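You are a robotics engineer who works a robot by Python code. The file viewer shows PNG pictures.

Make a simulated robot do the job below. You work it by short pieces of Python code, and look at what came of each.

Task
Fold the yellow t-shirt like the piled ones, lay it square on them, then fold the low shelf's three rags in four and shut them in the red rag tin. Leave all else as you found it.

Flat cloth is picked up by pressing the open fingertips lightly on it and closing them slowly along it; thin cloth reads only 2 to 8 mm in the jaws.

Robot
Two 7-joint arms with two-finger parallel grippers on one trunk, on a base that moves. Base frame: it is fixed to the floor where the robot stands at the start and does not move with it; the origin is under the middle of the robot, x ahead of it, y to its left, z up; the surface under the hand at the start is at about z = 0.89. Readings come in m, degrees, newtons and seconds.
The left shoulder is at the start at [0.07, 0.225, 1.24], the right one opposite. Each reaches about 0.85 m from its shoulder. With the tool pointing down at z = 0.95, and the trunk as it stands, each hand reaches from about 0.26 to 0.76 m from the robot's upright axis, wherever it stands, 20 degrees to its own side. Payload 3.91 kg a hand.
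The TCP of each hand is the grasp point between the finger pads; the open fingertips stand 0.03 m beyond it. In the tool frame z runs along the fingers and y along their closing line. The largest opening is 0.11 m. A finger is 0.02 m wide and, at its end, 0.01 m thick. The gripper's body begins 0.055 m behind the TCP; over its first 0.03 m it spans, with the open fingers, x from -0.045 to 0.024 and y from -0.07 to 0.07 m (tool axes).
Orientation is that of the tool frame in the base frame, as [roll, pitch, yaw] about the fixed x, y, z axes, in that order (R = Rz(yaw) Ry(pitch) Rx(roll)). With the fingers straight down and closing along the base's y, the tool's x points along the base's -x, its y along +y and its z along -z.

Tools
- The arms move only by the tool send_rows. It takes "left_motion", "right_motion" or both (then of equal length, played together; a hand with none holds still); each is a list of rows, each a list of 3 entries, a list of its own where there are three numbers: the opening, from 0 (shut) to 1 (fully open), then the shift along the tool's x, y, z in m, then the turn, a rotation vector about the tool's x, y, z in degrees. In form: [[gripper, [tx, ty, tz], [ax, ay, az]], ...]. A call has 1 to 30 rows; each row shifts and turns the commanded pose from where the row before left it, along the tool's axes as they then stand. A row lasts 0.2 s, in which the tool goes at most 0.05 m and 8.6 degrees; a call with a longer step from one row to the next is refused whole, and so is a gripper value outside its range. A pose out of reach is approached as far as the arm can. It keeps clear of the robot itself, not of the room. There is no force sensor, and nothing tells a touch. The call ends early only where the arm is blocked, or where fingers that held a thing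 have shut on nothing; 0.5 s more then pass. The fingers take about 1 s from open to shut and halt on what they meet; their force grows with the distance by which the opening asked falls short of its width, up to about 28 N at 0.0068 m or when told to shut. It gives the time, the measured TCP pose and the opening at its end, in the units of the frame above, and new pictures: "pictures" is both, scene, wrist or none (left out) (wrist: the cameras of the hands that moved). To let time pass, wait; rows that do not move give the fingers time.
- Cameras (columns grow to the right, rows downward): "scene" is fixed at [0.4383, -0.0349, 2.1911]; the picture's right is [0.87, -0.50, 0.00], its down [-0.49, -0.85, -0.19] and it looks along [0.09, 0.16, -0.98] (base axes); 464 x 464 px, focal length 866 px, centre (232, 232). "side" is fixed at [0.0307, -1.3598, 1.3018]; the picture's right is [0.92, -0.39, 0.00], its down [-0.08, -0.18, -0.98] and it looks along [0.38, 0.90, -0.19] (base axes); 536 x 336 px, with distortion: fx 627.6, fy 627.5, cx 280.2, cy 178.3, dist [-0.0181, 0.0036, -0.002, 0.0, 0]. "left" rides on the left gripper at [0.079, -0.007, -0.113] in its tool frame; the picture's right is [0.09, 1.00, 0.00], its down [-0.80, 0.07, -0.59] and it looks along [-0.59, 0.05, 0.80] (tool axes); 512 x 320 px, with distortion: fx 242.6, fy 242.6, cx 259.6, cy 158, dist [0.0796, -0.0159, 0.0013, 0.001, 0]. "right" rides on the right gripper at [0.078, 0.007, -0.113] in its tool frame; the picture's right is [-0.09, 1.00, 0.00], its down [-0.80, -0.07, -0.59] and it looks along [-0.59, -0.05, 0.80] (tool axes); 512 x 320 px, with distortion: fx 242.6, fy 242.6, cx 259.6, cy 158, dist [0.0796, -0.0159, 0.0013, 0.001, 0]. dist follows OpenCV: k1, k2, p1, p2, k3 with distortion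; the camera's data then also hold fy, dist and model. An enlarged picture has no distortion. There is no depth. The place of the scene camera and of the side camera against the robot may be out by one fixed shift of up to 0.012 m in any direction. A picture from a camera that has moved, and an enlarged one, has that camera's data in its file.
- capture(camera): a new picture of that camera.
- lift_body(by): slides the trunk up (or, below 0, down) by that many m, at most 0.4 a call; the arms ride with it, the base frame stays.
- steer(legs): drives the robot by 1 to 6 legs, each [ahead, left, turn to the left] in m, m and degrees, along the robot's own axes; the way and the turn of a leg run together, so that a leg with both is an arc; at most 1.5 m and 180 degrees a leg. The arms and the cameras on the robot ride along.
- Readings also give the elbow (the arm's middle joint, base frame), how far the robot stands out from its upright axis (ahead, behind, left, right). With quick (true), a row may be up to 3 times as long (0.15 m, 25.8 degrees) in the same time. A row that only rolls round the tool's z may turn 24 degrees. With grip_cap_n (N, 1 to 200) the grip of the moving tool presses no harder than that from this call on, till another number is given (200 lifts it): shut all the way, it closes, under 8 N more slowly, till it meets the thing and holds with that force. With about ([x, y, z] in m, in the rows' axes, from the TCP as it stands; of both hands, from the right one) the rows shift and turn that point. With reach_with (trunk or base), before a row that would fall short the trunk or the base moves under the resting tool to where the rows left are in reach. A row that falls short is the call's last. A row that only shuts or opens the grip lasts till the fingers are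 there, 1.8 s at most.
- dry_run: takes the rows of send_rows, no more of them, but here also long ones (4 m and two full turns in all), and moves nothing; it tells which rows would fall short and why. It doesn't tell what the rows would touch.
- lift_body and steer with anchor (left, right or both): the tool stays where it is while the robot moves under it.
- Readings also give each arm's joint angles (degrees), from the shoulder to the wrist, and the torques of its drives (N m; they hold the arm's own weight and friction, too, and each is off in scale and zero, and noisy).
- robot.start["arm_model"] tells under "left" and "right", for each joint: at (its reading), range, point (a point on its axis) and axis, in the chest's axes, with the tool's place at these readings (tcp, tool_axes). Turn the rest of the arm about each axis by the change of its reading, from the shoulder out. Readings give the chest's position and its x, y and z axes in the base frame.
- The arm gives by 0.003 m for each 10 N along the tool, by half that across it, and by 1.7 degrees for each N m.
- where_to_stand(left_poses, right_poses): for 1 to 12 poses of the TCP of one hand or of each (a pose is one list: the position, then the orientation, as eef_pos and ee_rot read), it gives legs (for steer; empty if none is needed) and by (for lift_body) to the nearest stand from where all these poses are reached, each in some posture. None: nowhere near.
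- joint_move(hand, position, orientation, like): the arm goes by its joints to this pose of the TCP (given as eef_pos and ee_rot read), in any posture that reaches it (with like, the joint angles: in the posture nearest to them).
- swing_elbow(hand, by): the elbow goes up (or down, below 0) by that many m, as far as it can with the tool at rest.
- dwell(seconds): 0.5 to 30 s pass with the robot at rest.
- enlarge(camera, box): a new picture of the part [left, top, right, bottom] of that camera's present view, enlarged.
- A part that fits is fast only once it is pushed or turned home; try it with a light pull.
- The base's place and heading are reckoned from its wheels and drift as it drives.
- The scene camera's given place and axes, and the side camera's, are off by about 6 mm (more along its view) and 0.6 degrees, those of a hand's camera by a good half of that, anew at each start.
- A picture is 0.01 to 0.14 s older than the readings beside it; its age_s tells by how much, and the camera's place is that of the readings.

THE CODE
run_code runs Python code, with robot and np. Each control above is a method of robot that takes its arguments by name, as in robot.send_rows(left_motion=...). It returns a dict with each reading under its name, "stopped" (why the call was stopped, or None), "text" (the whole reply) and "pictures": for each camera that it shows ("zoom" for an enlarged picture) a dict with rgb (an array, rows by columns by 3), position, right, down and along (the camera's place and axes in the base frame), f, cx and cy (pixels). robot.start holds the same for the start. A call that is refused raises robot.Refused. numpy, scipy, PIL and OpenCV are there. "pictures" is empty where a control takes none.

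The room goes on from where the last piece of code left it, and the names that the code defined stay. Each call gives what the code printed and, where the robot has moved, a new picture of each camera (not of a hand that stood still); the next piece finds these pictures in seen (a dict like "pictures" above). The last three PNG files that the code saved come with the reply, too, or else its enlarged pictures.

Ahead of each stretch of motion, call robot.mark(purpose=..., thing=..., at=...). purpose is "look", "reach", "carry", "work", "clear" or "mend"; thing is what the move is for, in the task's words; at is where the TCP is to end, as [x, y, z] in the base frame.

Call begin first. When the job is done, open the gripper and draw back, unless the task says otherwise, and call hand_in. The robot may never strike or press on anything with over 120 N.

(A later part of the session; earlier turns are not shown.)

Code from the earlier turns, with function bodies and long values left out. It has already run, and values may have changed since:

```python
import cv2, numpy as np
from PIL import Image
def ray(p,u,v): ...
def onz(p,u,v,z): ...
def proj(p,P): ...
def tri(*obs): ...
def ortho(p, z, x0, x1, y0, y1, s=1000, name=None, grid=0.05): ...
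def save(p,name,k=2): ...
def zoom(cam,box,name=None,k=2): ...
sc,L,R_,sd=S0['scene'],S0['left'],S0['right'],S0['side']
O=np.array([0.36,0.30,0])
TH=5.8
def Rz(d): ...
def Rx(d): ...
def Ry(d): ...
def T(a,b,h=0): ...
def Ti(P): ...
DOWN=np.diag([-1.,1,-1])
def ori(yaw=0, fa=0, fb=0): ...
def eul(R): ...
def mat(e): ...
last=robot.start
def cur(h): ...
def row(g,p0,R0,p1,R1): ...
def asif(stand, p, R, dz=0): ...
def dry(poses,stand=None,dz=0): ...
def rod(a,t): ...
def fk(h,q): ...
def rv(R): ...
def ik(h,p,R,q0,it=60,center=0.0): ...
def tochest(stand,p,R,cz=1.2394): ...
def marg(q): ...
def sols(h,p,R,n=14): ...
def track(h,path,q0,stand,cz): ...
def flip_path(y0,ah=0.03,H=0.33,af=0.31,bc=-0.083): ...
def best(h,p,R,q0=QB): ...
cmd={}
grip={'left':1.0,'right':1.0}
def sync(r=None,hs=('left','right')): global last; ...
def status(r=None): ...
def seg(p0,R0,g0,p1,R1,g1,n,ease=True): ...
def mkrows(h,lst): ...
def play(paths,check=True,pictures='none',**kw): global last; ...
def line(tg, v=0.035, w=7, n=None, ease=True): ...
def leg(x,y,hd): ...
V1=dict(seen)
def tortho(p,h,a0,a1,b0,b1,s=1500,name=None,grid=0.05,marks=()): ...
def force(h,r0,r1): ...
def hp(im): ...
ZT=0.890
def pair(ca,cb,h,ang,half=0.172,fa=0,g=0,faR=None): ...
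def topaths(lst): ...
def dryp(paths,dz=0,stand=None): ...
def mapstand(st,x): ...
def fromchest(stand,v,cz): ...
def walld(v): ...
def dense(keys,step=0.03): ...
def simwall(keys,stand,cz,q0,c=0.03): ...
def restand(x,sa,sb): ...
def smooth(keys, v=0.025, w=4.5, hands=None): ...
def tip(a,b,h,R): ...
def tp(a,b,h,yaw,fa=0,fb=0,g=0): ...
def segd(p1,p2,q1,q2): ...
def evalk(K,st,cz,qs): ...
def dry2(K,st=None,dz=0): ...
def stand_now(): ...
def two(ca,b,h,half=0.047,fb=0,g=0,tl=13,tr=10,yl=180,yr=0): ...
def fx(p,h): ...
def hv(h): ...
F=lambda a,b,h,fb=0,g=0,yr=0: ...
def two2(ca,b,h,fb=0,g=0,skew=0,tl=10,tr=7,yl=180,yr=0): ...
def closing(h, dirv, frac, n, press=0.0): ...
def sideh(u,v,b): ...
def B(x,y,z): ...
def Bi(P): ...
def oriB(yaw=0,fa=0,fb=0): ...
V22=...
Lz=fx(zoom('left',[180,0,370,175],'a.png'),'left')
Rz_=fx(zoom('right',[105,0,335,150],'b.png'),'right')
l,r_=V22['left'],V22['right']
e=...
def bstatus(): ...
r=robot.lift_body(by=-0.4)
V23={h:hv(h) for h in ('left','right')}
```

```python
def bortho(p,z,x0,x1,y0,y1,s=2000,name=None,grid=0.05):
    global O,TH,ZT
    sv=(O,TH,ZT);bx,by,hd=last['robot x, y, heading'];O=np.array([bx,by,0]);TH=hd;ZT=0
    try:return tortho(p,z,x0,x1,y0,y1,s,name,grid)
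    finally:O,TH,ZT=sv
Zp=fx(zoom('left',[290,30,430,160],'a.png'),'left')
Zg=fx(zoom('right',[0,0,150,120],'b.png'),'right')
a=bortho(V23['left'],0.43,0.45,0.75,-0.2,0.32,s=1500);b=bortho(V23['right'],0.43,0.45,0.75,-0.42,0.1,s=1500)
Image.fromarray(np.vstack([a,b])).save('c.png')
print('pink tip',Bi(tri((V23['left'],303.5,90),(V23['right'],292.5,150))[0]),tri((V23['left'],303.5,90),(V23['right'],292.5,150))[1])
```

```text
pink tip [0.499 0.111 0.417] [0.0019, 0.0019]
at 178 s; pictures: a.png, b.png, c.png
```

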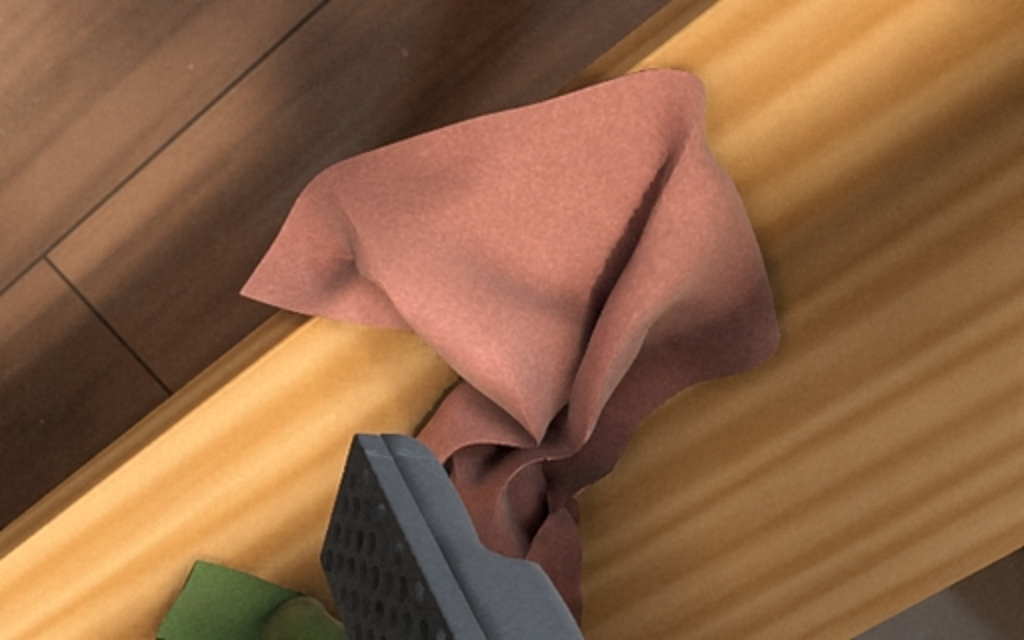

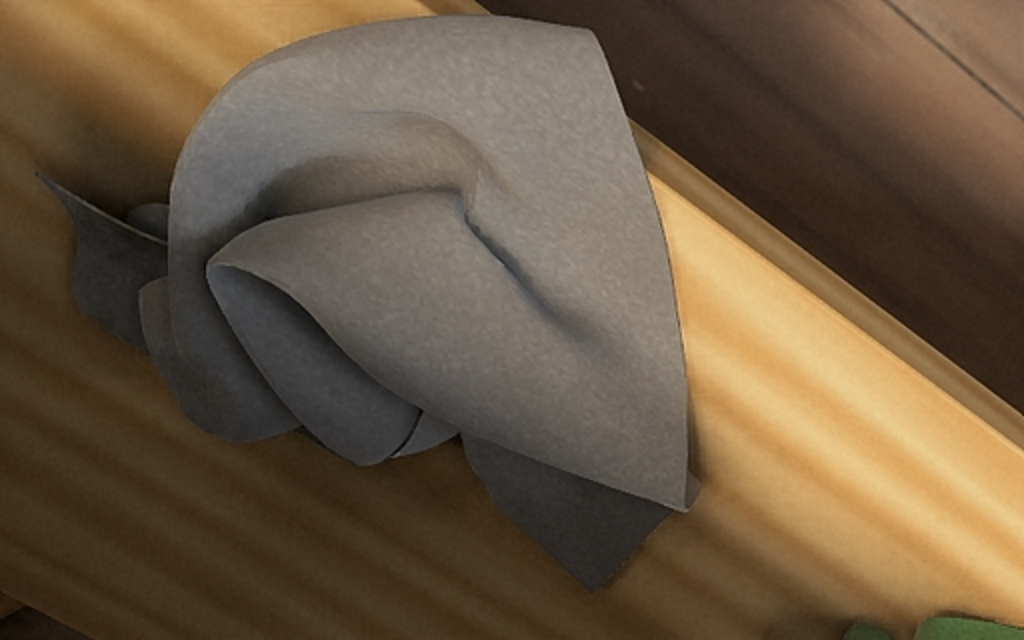

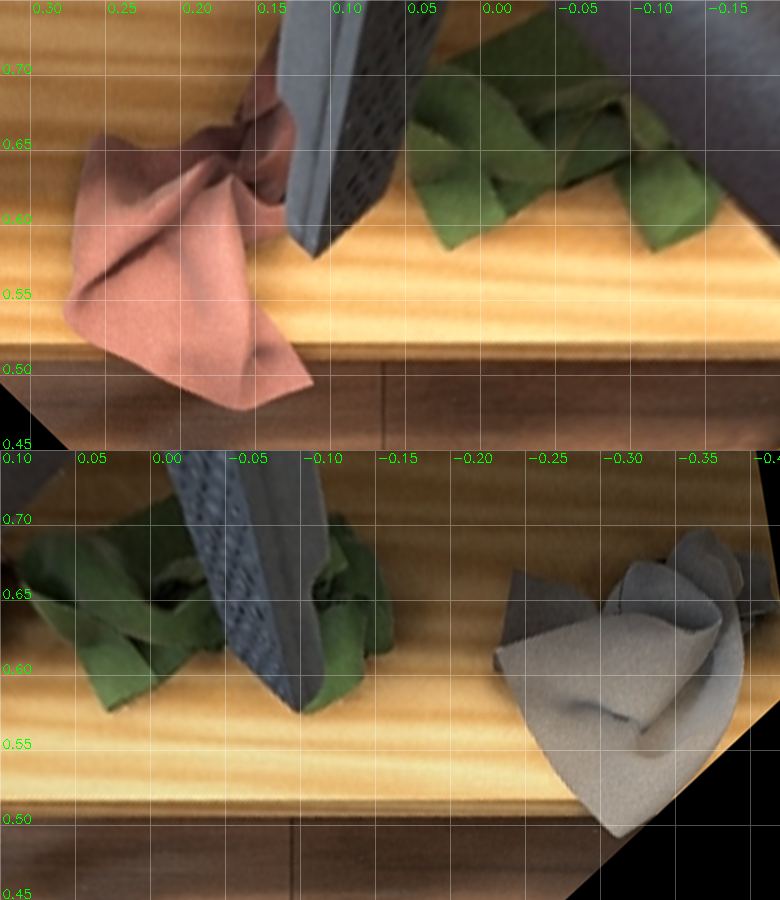

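```python
def tpB(x,y,z,yaw,fa=0,fb=0,g=0,az=0):
    R=Rz(last['robot x, y, heading'][2]+az)@Ry(-fa)@Rx(fb)@Rz(yaw)@DOWN
    return (B(x,y,z)-0.03*R[:,2],R,g)
def chestf(p,R,dz=0):
    C=np.array(last['chest axes']).T;c=np.array(last['chest position'])+[0,0,dz];return C.T@(p-c),C.T@R
def simq(paths,dz=0,c=0.03,show=3):
    for h,l in paths.items():
        q=np.array(last[h+'_joint angles']);E=[];o=[]
        for p,R,g in l:
            q,e,pts=ik(h,*chestf(p,R,dz),q,it=10,center=c);E.append(e);o.append((marg(q),pts[3]))
        el=np.array([x[1] for x in o])
        print(h,'err %.3f marg %d'%(max(E),min(x[0] for x in o)),'q',q.round(0),'elbow x max %.2f |y| max %.2f'%(el[:,0].max(),np.abs(el[:,1]).max()),'end elbow',el[-1])
X,e=tri((Zg,592/2,30/2),(V22['left'],403/2,250/2));print('grey corner',Bi(X),e)
X,e=tri((Zg,688/2,510/2),(V22['right'],365/2,90/2));print('grey 2',Bi(X),e)
for yl,yr in ((270,90),(90,270)):
  for fa in (60,75):
    K=[{'left':tpB(.46,.13,.45,yl,fa,g=.5),'right':tpB(.46,-.31,.46,yr,fa,g=.5)},{'left':tpB(.513,.13,.425,yl,fa,g=.5),'right':tpB(.513,-.31,.435,yr,fa,g=.5)}]
    print(yl,fa,dry2(K));simq(smooth(K))
```

```text
grey corner [ 0.494 -0.313  0.439] [0.0064, 0.0064]
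grey 2 [ 0.588 -0.224  0.47 ] [0.0026, 0.0026]
270 60 left hand would fall short: row 1, 2 (row 1: joint 3 at its end; short by 0.029 m and 6.0 degrees; another posture of the arm reaches the last pose)
left err 0.022 marg 0 q [  66.   26. -143.   91.   41.  -64.   11.] elbow x max 0.37 |y| max 0.38 end elbow [ 0.312  0.343 -0.123]
right err 0.000 marg 2 q [  54.   59. -125.   94.   43.  -34.   -7.] elbow x max 0.25 |y| max 0.52 end elbow [ 0.198 -0.475 -0.108]
270 75 left hand would fall short: row 1, 2 (row 1: joint 3, 5 at its end; short by 0.096 m and 25.0 degrees; another posture of the arm reaches the last pose)
right hand would fall short: row 1 (row 1: joint 3 at its end; short by 0.15 m and 34.0 degrees; another posture of the arm reaches the last pose)
left err 0.094 marg 0 q [  67.    1. -147.   80.  -64.  -92.  122.] elbow x max 0.36 |y| max 0.38 end elbow [ 0.336  0.215 -0.132]
right err 0.000 marg 0 q [  39.   50. -118.   80.   66.  -28.  -15.] elbow x max 0.25 |y| max 0.52 end elbow [ 0.188 -0.446 -0.166]
90 60 every row is in reach
left err 0.000 marg 3 q [  37.   37. -105.   90.   50.  -48.  153.] elbow x max 0.25 |y| max 0.49 end elbow [ 0.216  0.386 -0.202]
right err 0.000 marg 3 q [  46.   61. -114.   94.   41.  -32.  169.] elbow x max 0.21 |y| max 0.53 end elbow [ 0.178 -0.48  -0.119]
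90 75 every row is in reach
left err 0.000 marg 2 q [ 23.  29. -95.  76.  67. -28. 140.] elbow x max 0.25 |y| max 0.51 end elbow [ 0.172  0.35  -0.251]
right err 0.000 marg 1 q [  32.   52. -108.   80.   64.  -23.  162.] elbow x max 0.21 |y| max 0.53 end elbow [ 0.169 -0.451 -0.173]
at 178 s; pictures: scene, side
```

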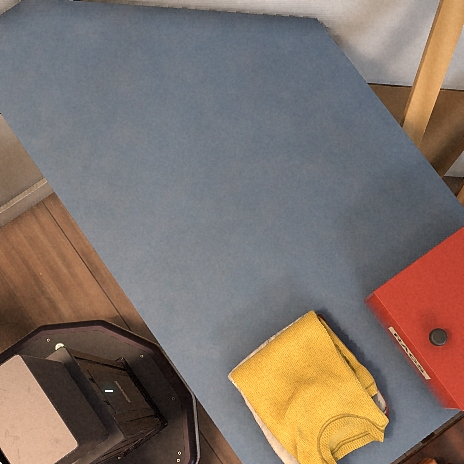

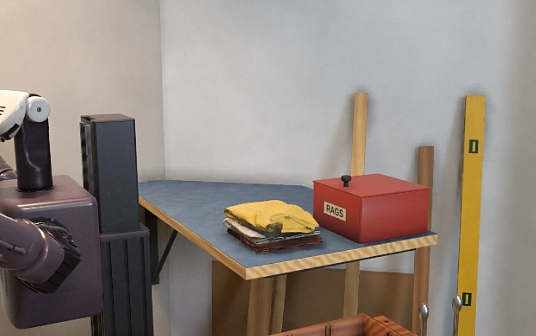

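```python
X,e=tri((Zg,597/2,590/2),(V22['right'],337/2,116/2));print('grey low corner',Bi(X),e)
X,e=tri((Zg,597/2,590/2),(Lz,401/2,517/2));print('grey low corner',Bi(X),e)
X,e=tri((Zp,778/2,352/2),(Rz_,780/2,590/2));print('pink back',Bi(X),e)
X,e=tri((Zp,197/2,562/2),(Rz_,636/2,380/2));print('green corner',Bi(X),e)
X,e=tri((Zp,320/2,175/2),(Rz_,830/2,395/2));print('pink bulge',Bi(X),e)
for dz in (0,-0.08):
  for fa in (10,20):
    K=[{'left':tpB(.41,.14,.66,245,fa/2,g=.6),'right':tpB(.43,-.2,.66,115,fa/2,g=.7)},{'left':tpB(.50,.16,.52,185,fa,g=.55),'right':tpB(.50,-.31,.52,175,fa,g=.7)},{'left':tpB(.535,.16,.425,180,fa,g=.55),'right':tpB(.525,-.313,.425,180,fa,g=.7)}]
    print(dz,fa,dry2(K,None,dz));simq(smooth(K),dz)
```

```text
grey low corner [ 0.667 -0.242  0.432] [0.0023, 0.0023]
grey low corner [ 0.668 -0.243  0.439] [0.0061, 0.0061]
pink back [0.631 0.248 0.465] [0.0048, 0.0048]
green corner [0.572 0.026 0.446] [0.0036, 0.0036]
pink bulge [0.478 0.16  0.427] [0.0016, 0.0016]
0 10 every row is in reach
left err 0.000 marg 13 q [  87.   23. -131.   79.  -43.   -4.  -31.] elbow x max 0.35 |y| max 0.38 end elbow [ 0.347  0.326 -0.026]
right err 0.000 marg 10 q [  86.   45. -128.   81.  -41.   -4.  -52.] elbow x max 0.29 |y| max 0.46 end elbow [ 0.287 -0.429 -0.029]
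0 20 every row is in reach
left err 0.000 marg 13 q [  86.   27. -131.   87.  -37.  -19.  -31.] elbow x max 0.34 |y| max 0.38 end elbow [ 0.338  0.347 -0.03 ]
right err 0.000 marg 10 q [  84.   52. -127.   89.  -31.  -16.  -55.] elbow x max 0.26 |y| max 0.48 end elbow [ 0.261 -0.453 -0.034]
-0.08 10 every row is in reach
left err 0.000 marg 6 q [ 100.   26. -132.   90.  -48.   -0.  -26.] elbow x max 0.34 |y| max 0.38 end elbow [0.341 0.34  0.035]
right err 0.000 marg 10 q [  99.   50. -129.   91.  -50.   -2.  -49.] elbow x max 0.27 |y| max 0.47 end elbow [ 0.27  -0.448  0.018]
-0.08 20 every row is in reach
left err 0.000 marg 6 q [  99.   30. -131.   98.  -44.  -15.  -25.] elbow x max 0.33 |y| max 0.38 end elbow [0.332 0.361 0.03 ]
right err 0.000 marg 10 q [  97.   58. -129.  100.  -42.  -14.  -52.] elbow x max 0.24 |y| max 0.49 end elbow [ 0.24  -0.472  0.009]
at 178 s; pictures: scene, side
```

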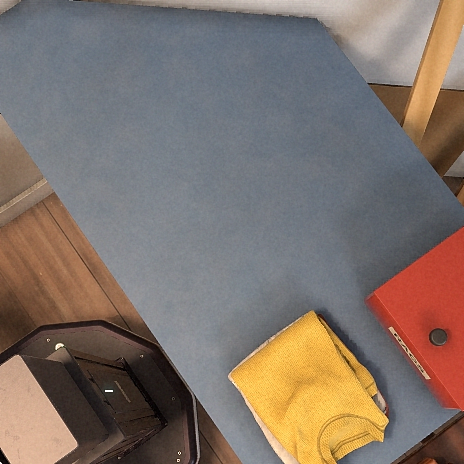

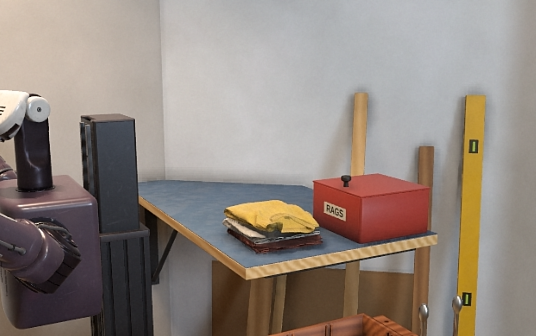

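```python
print('wall',Bi(onz(Lz,0,265/2,0)),Bi(onz(Lz,140/2,380/2,0)))
ims=[]
for h in ('left','right'):
    im=cv2.resize(V23[h]['rgb'],None,fx=2,fy=2,interpolation=cv2.INTER_CUBIC)
    for z,c in ((0.83,(255,0,0)),(0.80,(0,255,0)),(0.74,(0,0,255))):
        for uv in proj(V23[h],[B(.505,y,z) for y in np.linspace(-.5,.5,100)]):
            if abs(uv).max()<900:cv2.circle(im,tuple(int(x*2) for x in uv),2,c,-1)
    Image.fromarray(im).save(h+'.png')
```

```text
wall [ 0.176 -0.584  0.   ] [ 0.414 -0.583  0.   ]
at 178 s; pictures: left.png, right.png
```

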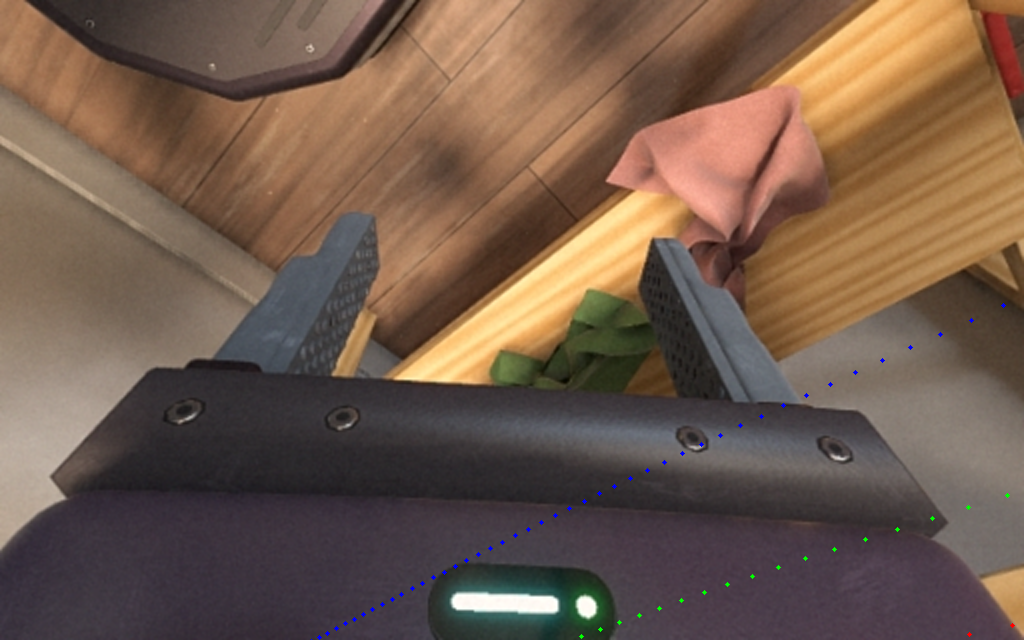

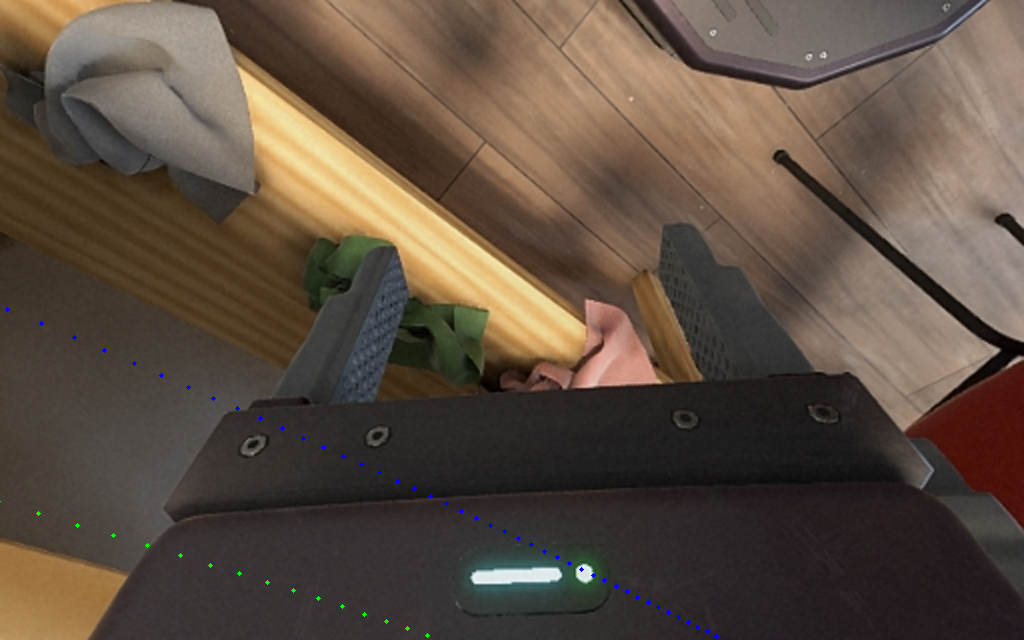

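```python
K=[{'left':tpB(.375,.125,.63,250,3,g=.7),'right':tpB(.375,-.14,.63,110,3,g=.8)},
   {'left':tpB(.43,.15,.545,195,10,g=.6),'right':tpB(.44,-.24,.545,165,8,g=.75)},
   {'left':tpB(.508,.158,.505,180,14,g=.55),'right':tpB(.505,-.308,.505,180,12,g=.7)}]
P=smooth(K,v=0.03,w=7);simq(P);print(len(P['left']))
robot.mark(purpose='reach',thing='pink rag and grey rag',at=[float(x) for x in B(.535,.16,.46)])
ok=play(P);bstatus()
V24={h:hv(h) for h in ('left','right')}
a=bortho(V24['left'],0.44,0.44,0.64,0.03,0.30,s=1800,grid=0.02);b=bortho(V24['right'],0.44,0.44,0.64,-0.44,-0.17,s=1800,grid=0.02)
Image.fromarray(np.hstack([a,b])).save('c.png')
```

```text
left err 0.000 marg 11 q [ 101.   29. -134.  100.  -46.   -9.  -22.] elbow x max 0.33 |y| max 0.38 end elbow [0.334 0.354 0.042]
right err 0.000 marg 5 q [ 103.   52. -136.   98.  -45.   -5.  -46.] elbow x max 0.29 |y| max 0.45 end elbow [ 0.261 -0.455  0.031]
22
t 183.2 stopped None base [0.1044, 0.0634, -175.6] chest z 0.931 out [0.57, 0.26, 0.45, 0.54]
  left B [0.502 0.159 0.533] gap 0.0612 lag [-1.  -0.9 -0.9] q [  96   33 -126  100  -51  -13  -25] elb [0.329 0.374 0.949]
  right B [ 0.499 -0.308  0.533] gap 0.078 lag [-0.2 -0.1 -1. ] q [  96   56 -125   98  -51   -9  -50] elb [ 0.251 -0.464  0.939]
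at 183 s; pictures: scene, right, left, side, c.png
```

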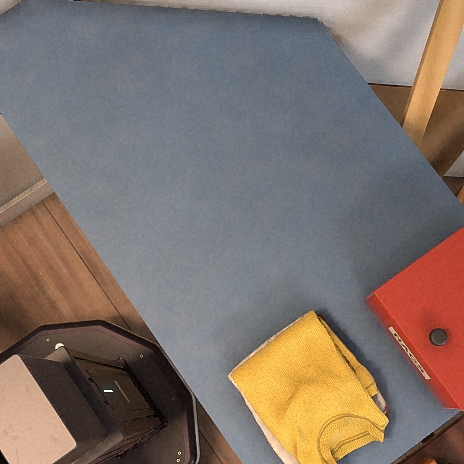

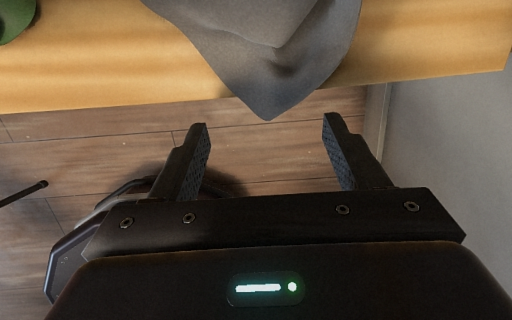

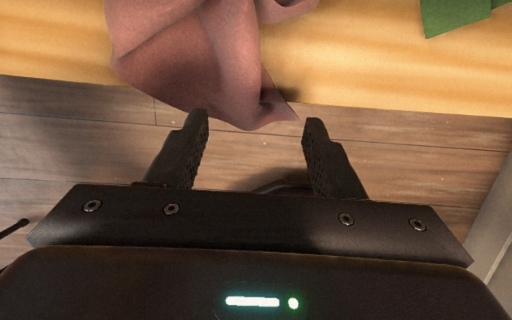

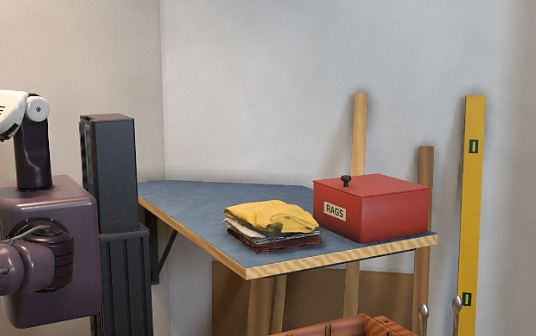

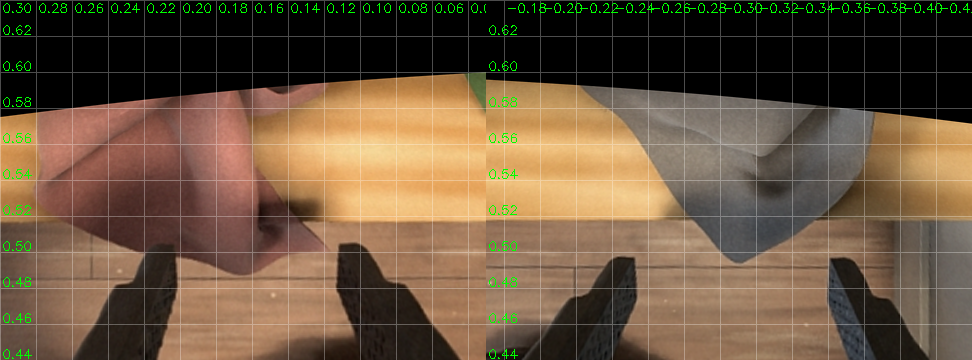

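```python
sync();r_free=last
K=[{'left':tpB(.526,.171,.465,180,14,g=.55),'right':tpB(.52,-.315,.465,180,12,g=.68)},{'left':tpB(.530,.171,.4385,180,14,g=.55),'right':tpB(.523,-.315,.4385,180,12,g=.68)}]
ok=play(smooth(K,v=0.014,w=5));bstatus()
for h in cmd:print(force(h,r_free,last))
```

```text
t 185.5 stopped None base [0.1044, 0.0634, -175.6] chest z 0.9311 out [0.59, 0.26, 0.44, 0.52]
  left B [0.523 0.17  0.473] gap 0.0601 lag [0.1 0.9 5.1] q [  86   31 -124   87  -46  -14  -34] elb [0.333 0.365 0.902]
  right B [ 0.516 -0.315  0.471] gap 0.0749 lag [ 0.3 -0.   3.4] q [  86   50 -124   86  -43   -8  -54] elb [ 0.272 -0.444  0.904]
[-1.4 -0.7  9.8]
[2.5 1.7 1.2]
at 186 s; pictures: scene, right, left, side
```

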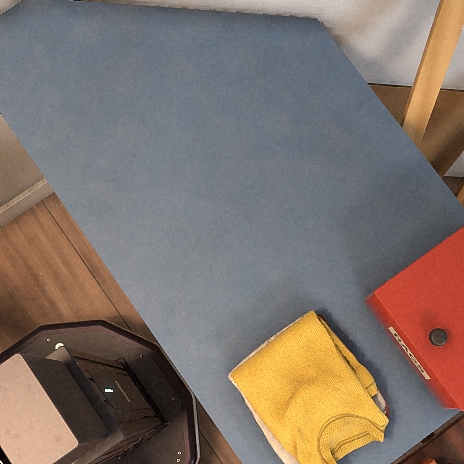

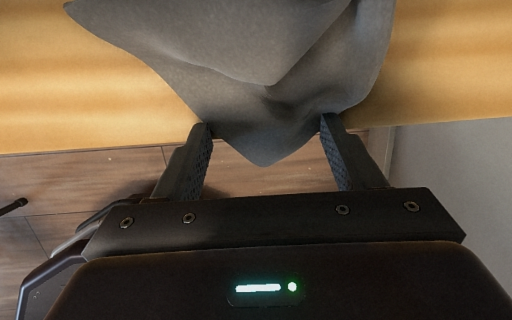

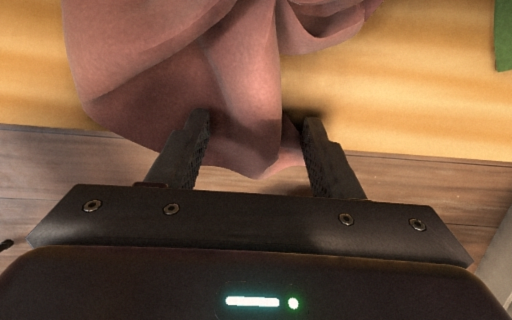

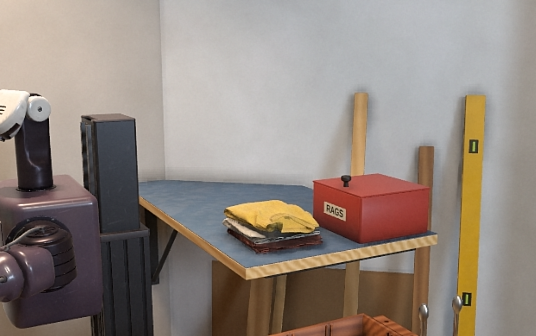

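```python
cmd_dz={'left':0.0025,'right':0.001}
P={h:[(cmd[h][0]+[0,0,cmd_dz[h]],cmd[h][1],g) for g in list(np.linspace(grip[h],0.05,7))+[0]] for h in cmd}
ok=play(P,check=False);bstatus()
robot.mark(purpose='carry',thing='pink rag and grey rag',at=[float(x) for x in T(.15,0,.25)])
if min(last['left_finger_gap'],last['right_finger_gap'])>0.001:
    K=[{'left':tpB(.515,.17,.50,180,13),'right':tpB(.51,-.305,.50,180,11)},{'left':tpB(.46,.16,.56,180,10),'right':tpB(.46,-.25,.56,175,8)}]
    ok=play(smooth(K,v=0.02,w=5));bstatus()
```

```text
t 199.4 stopped None base [0.1044, 0.0634, -175.6] chest z 0.9311 out [0.6, 0.26, 0.44, 0.52]
  left B [0.523 0.171 0.473] gap 0.0043 lag [-0.5  0.5  2.7] q [  86   31 -124   87  -46  -13  -34] elb [0.333 0.366 0.902]
  right B [ 0.517 -0.316  0.471] gap 0.0062 lag [0.1 0.7 2.7] q [  86   51 -123   87  -43   -8  -54] elb [ 0.271 -0.446  0.904]
t 201.9 stopped None base [0.1044, 0.0634, -175.6] chest z 0.9301 out [0.54, 0.26, 0.48, 0.54]
  left B [0.455 0.161 0.59 ] gap 0.0039 lag [ 0.4 -0.5  0.1] q [ 100   40 -118  112  -63  -10  -20] elb [0.308 0.404 0.965]
  right B [ 0.455 -0.251  0.59 ] gap 0.0035 lag [0.5 1.1 0.4] q [ 100   56 -118  111  -65   -8  -32] elb [ 0.249 -0.464  0.953]
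at 202 s; pictures: scene, right, left, side
```

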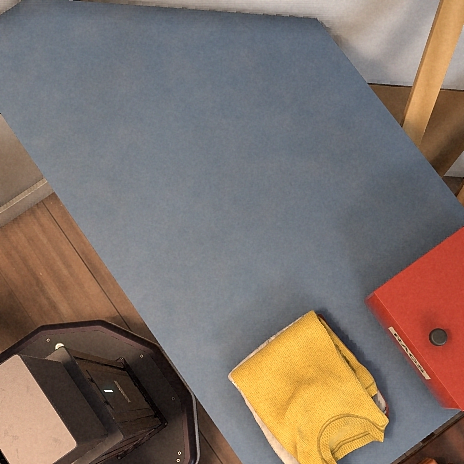

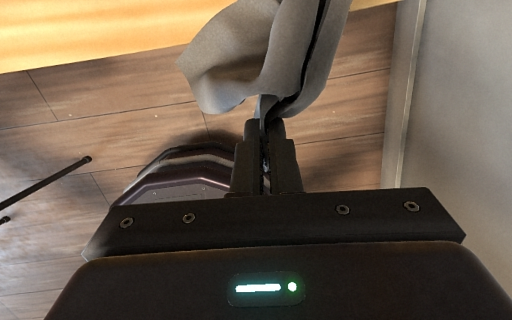

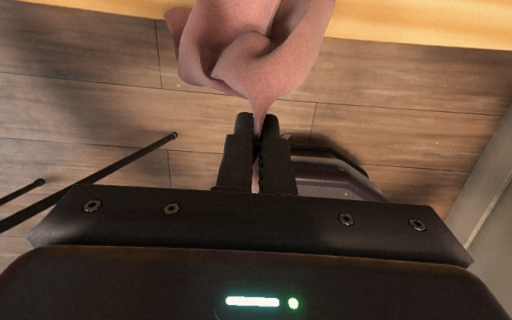

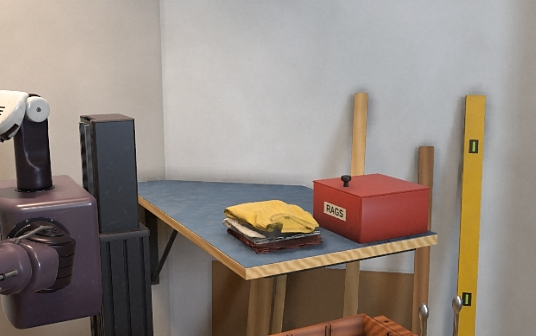

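```python
K=[{'left':tpB(.385,.14,.62,180,4),'right':tpB(.385,-.16,.62,175,4)},{'left':tpB(.36,.125,.70,180,0),'right':tpB(.36,-.125,.70,180,0)},{'left':tpB(.36,.12,.79,180,0),'right':tpB(.36,-.12,.79,180,0)}]
P=smooth(K,v=0.025,w=5);simq(P)
ok=play(P);bstatus()
```

```text
left err 0.000 marg 7 q [ 138.   37. -110.  126.  -76.   37.   -4.] elbow x max 0.31 |y| max 0.40 end elbow [0.237 0.389 0.185]
right err 0.000 marg 6 q [ 138.   37. -110.  125.  -77.   37.   -3.] elbow x max 0.29 |y| max 0.46 end elbow [ 0.24  -0.391  0.183]
t 205.5 stopped None base [0.1044, 0.0634, -175.6] chest z 0.9303 out [0.46, 0.26, 0.46, 0.46]
  left B [0.36  0.121 0.82 ] gap 0.0039 lag [-0.2 -1.   0.4] q [ 143   36 -115  127  -71   38   -2] elb [0.228 0.387 1.128]
  right B [ 0.359 -0.121  0.821] gap 0.0035 lag [0.9 0.7 0.8] q [ 143   37 -114  127  -72   38   -2] elb [ 0.228 -0.388  1.126]
at 206 s; pictures: scene, right, left, side
```

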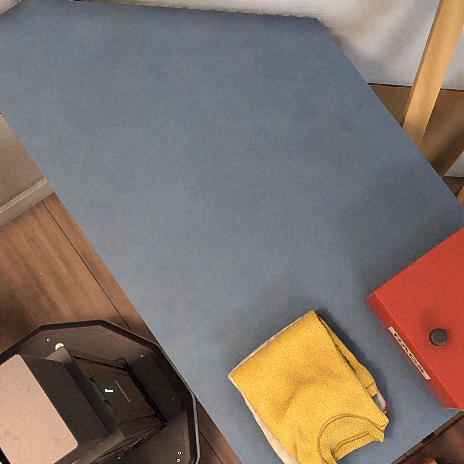

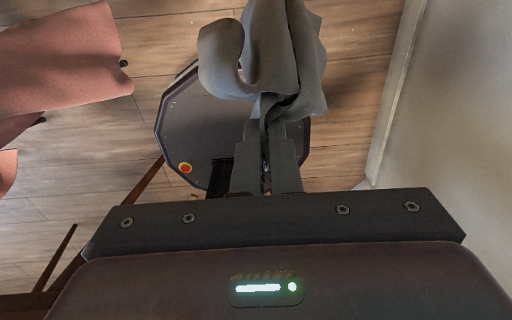

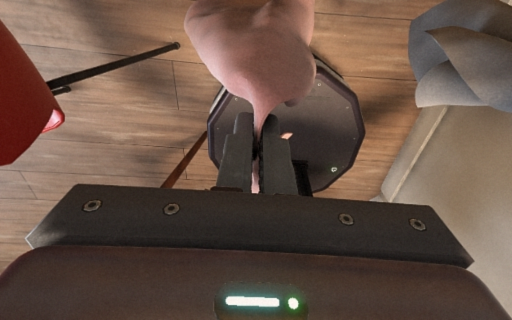

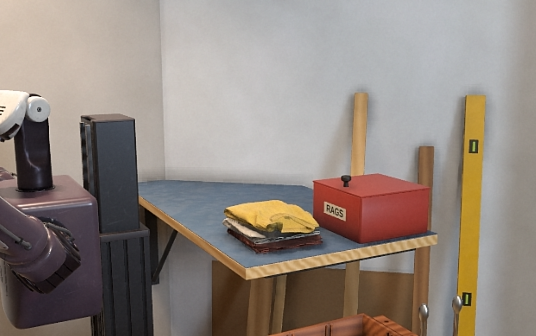

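```python
V25={h:hv(h) for h in ('left','right')}
def ony(p,u,v,y):
    o,d=ray(p,u,v);o=Bi(o);d=Rz(-last['robot x, y, heading'][2])@d;return (o+d*(y-o[1])/d[1]).round(3)
print(ony(V25['right'],134,90,.12),ony(V25['right'],107,0,.12),ony(V25['left'],409,35,-.12),ony(V25['left'],416,104,-.12))
r=robot.lift_body(by=0.4);sync(r);bstatus()
```

```text
[0.292 0.12  0.493] [0.424 0.12  0.46 ] [ 0.379 -0.12   0.493] [ 0.304 -0.12   0.587]
t 214.3 stopped None base [0.1044, 0.0634, -175.6] chest z 1.3298 out [0.46, 0.26, 0.46, 0.46]
  left B [0.36 0.12 1.22] gap 0.0039 lag [0. 0. 0.] q [ 143   36 -114  127  -72   38   -2] elb [0.228 0.388 1.527]
  right B [ 0.359 -0.12   1.22 ] gap 0.0035 lag [0. 0. 0.] q [ 143   37 -114  127  -72   38   -2] elb [ 0.228 -0.388  1.526]
at 214 s; pictures: scene, right, left, side
```

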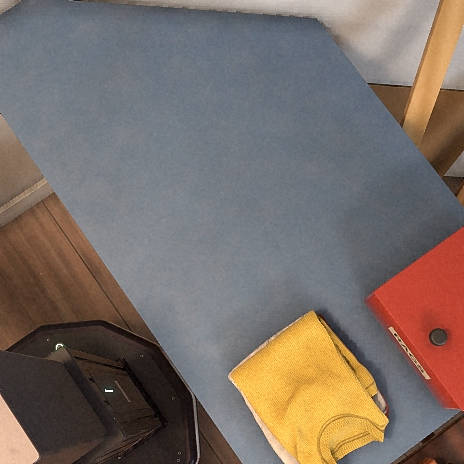

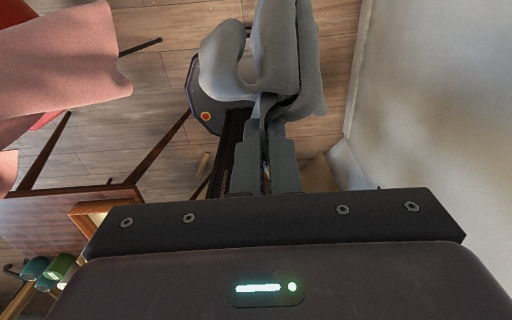

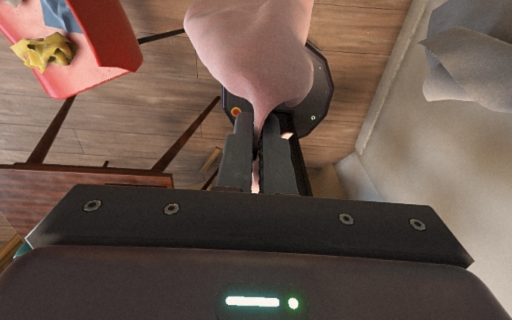

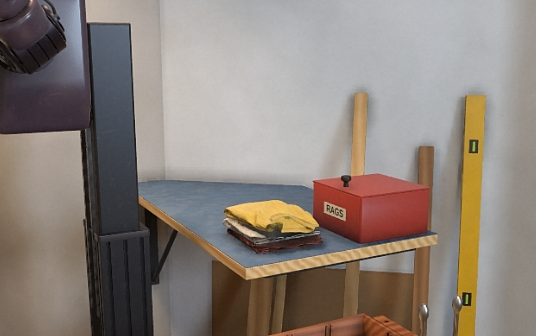

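```python
r=robot.lift_body(by=0.085);sync(r)
r=robot.steer(legs=[[0,0,-163.6]]);sync(r);status()
zoom('side',[110,50,330,230],'c.png')
```

```text
t 223.2 stopped None base [0.1013, 0.0625, 18.8] chest z 1.4155
  left tab [ 0.049 -0.013  0.415] rot [179.9, 0.0, 18.6] gap 0.0039 lag [0. 0. 0.] q [ 143   36 -114  127  -71   38   -2] elb [0.198, 0.503, 1.613]
  right tab [ 0.101 -0.249  0.415] rot [-179.7, 0.2, 18.8] gap 0.0031 lag [0. 0. 0.] q [ 143   37 -114  127  -72   38   -2] elb [0.447, -0.233, 1.611]
at 223 s; pictures: scene, right, left, side, c.png
```

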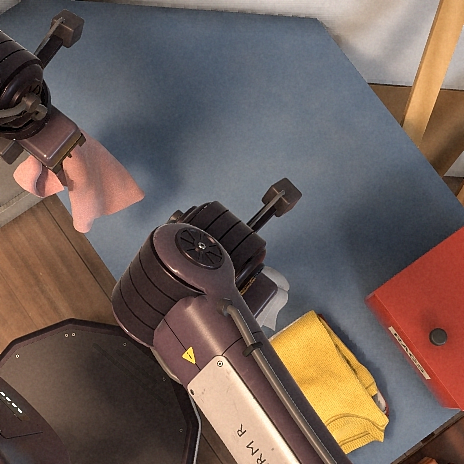

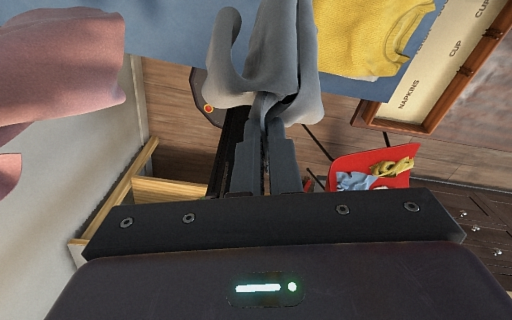

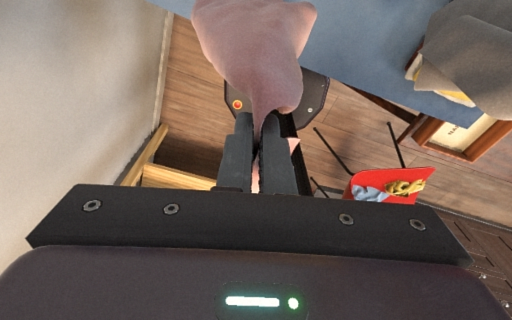

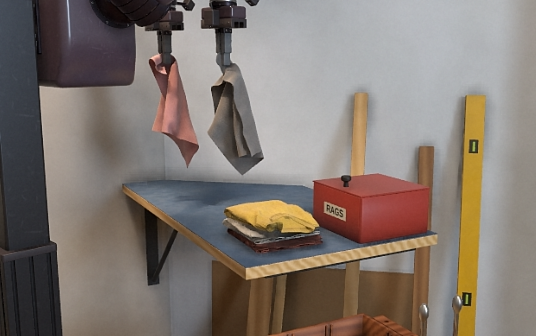

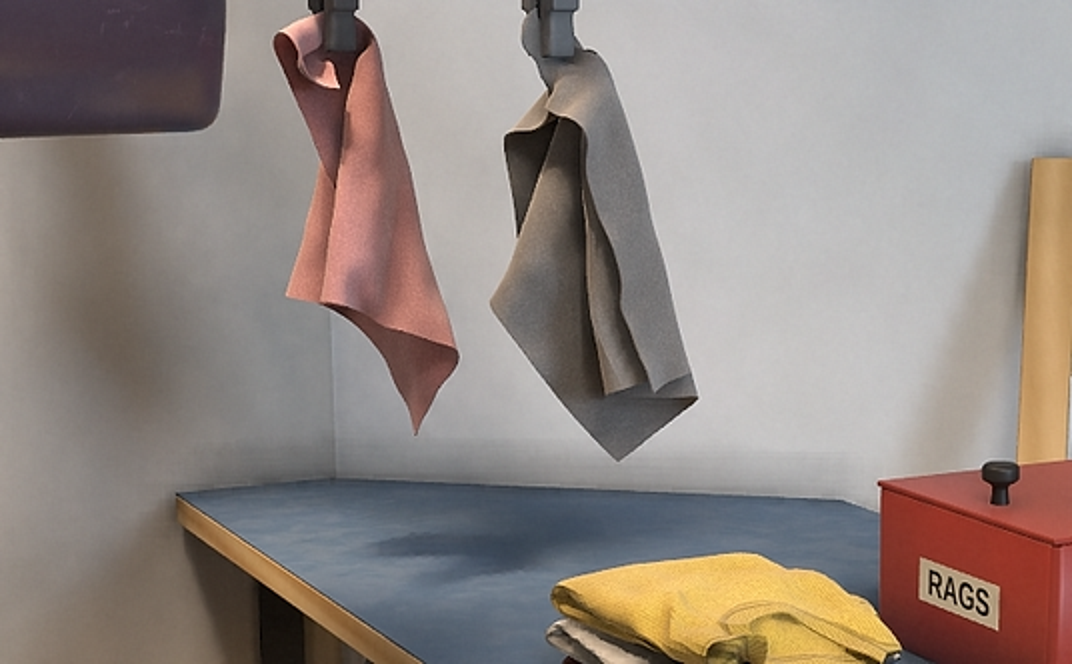

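```python
O0=np.array([0.36,0.30,0]);TH0=5.8
def Ti0(P):
    v=Rz(-TH0)@(np.array(P)-O0);v[2]-=ZT;return v
print('corner at start',Ti0(onz(fx(R_,'right'),61,52,ZT)),Ti0(onz(fx(V1['right'],'right'),374,167,ZT)))
print('scene edge',Ti0(onz(sc,52,193,ZT)),Ti0(onz(seen['scene'],0,116,ZT)))
V26={h:hv(h) for h in ('left','right')}
zoom('right',[300,30,460,130],'a.png');zoom('left',[290,30,512,170],'b.png')
a=tortho(V26['left'],0.0,-0.1,0.2,-0.6,0.3,s=1100);b=tortho(V26['right'],0.0,-0.1,0.2,-0.6,0.3,s=1100)
Image.fromarray(np.vstack([a,b])).save('c.png')
```

```text
corner at start [ 0.004 -0.534  0.   ] [ 0.013 -0.54   0.   ]
scene edge [-0.003  0.072  0.   ] [-0.001  0.222  0.   ]
at 227 s; pictures: a.png, b.png, c.png
```

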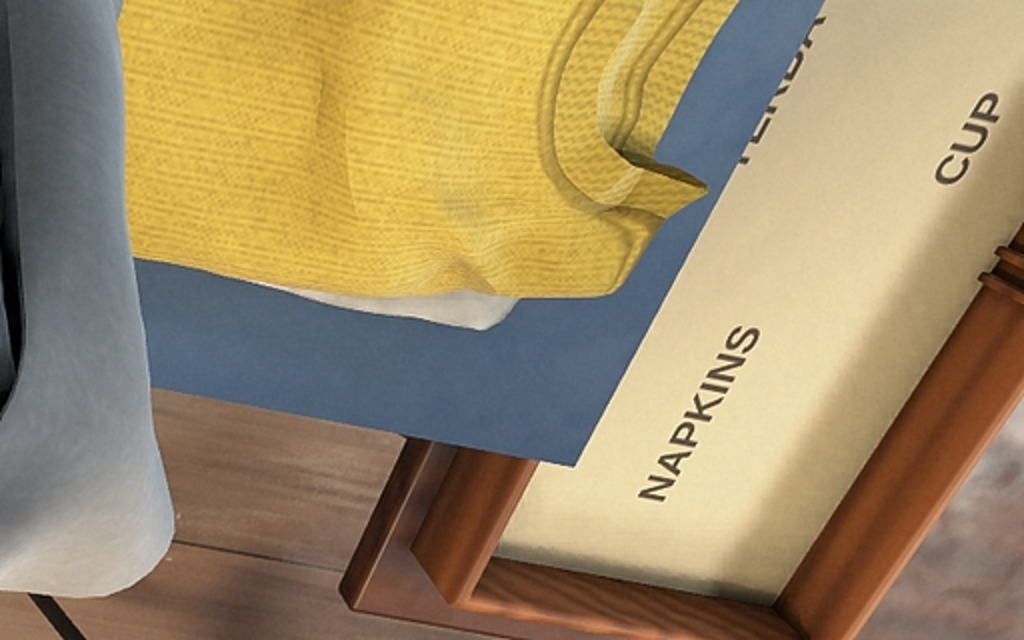

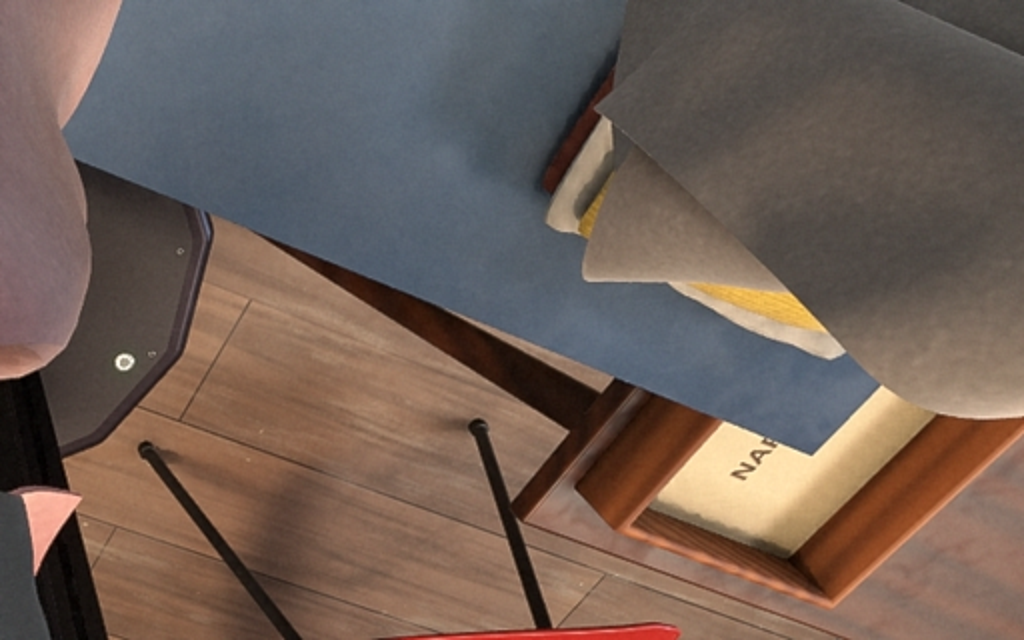

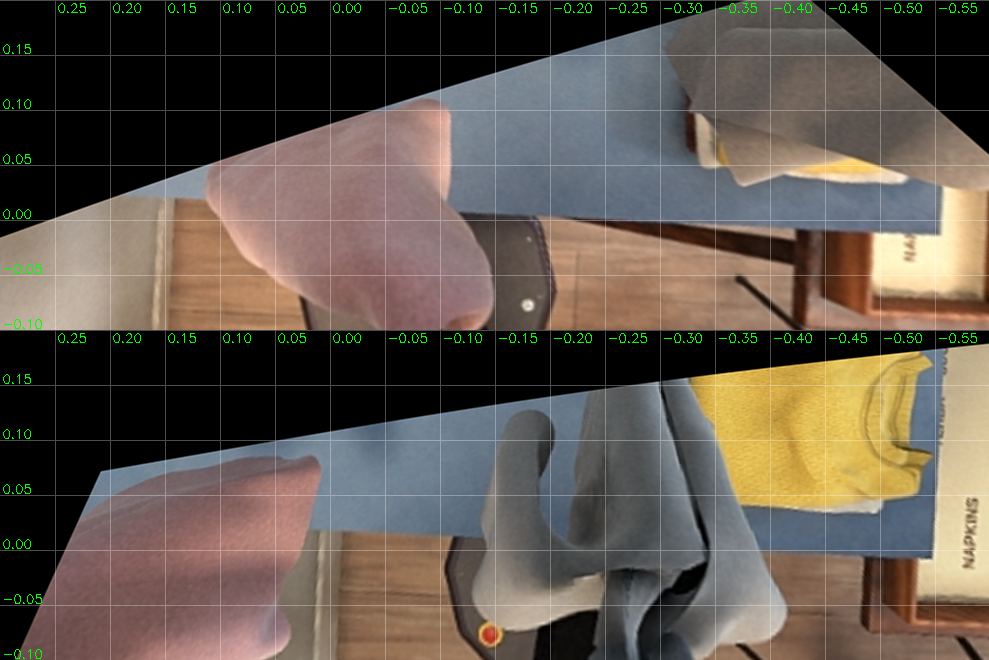

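```python
def anchor(corner_tab,dth):
    # corner_tab: where the table's near right corner appears in the present table frame
    global O,TH
    P=T(*corner_tab);TH=TH+dth;O=P-Rz(TH)@np.array([0.003,-0.537,0]);O[2]=0
anchor((-0.009,-0.550),-2.6)
def wc(p):
    q=dict(p);Rr=Rz(TH-TH0);q['position']=O+Rr@(np.array(p['position'])-O0)
    for k in ('right','down','along'):q[k]=Rr@np.array(p[k])
    return q
def fz(cam,box,name=None):
    p=zoom(cam,box,name);return wc(p) if cam in ('scene','side') else fx(p,cam)
status();print(stand_now())
s1=fz('side',[190,50,280,185],'a.png');s2=fz('side',[135,45,215,175],'b.png');s3=fz('right',[185,0,345,135],'c.png')
```

```text
t 223.2 stopped None base [0.1013, 0.0625, 18.8] chest z 1.4155
  left tab [0.036 0.002 0.415] rot [179.9, 0.0, 18.6] gap 0.0039 lag [0. 0. 0.] q [ 143   36 -114  127  -71   38   -2] elb [0.198, 0.503, 1.613]
  right tab [ 0.1   -0.231  0.415] rot [-179.7, 0.2, 18.8] gap 0.0031 lag [0. 0. 0.] q [ 143   37 -114  127  -72   38   -2] elb [0.447, -0.233, 1.611]
(np.float64(-0.28451314147272805), np.float64(-0.20984657787343267), 15.600000000000001)
at 231 s; pictures: a.png, b.png, c.png
```

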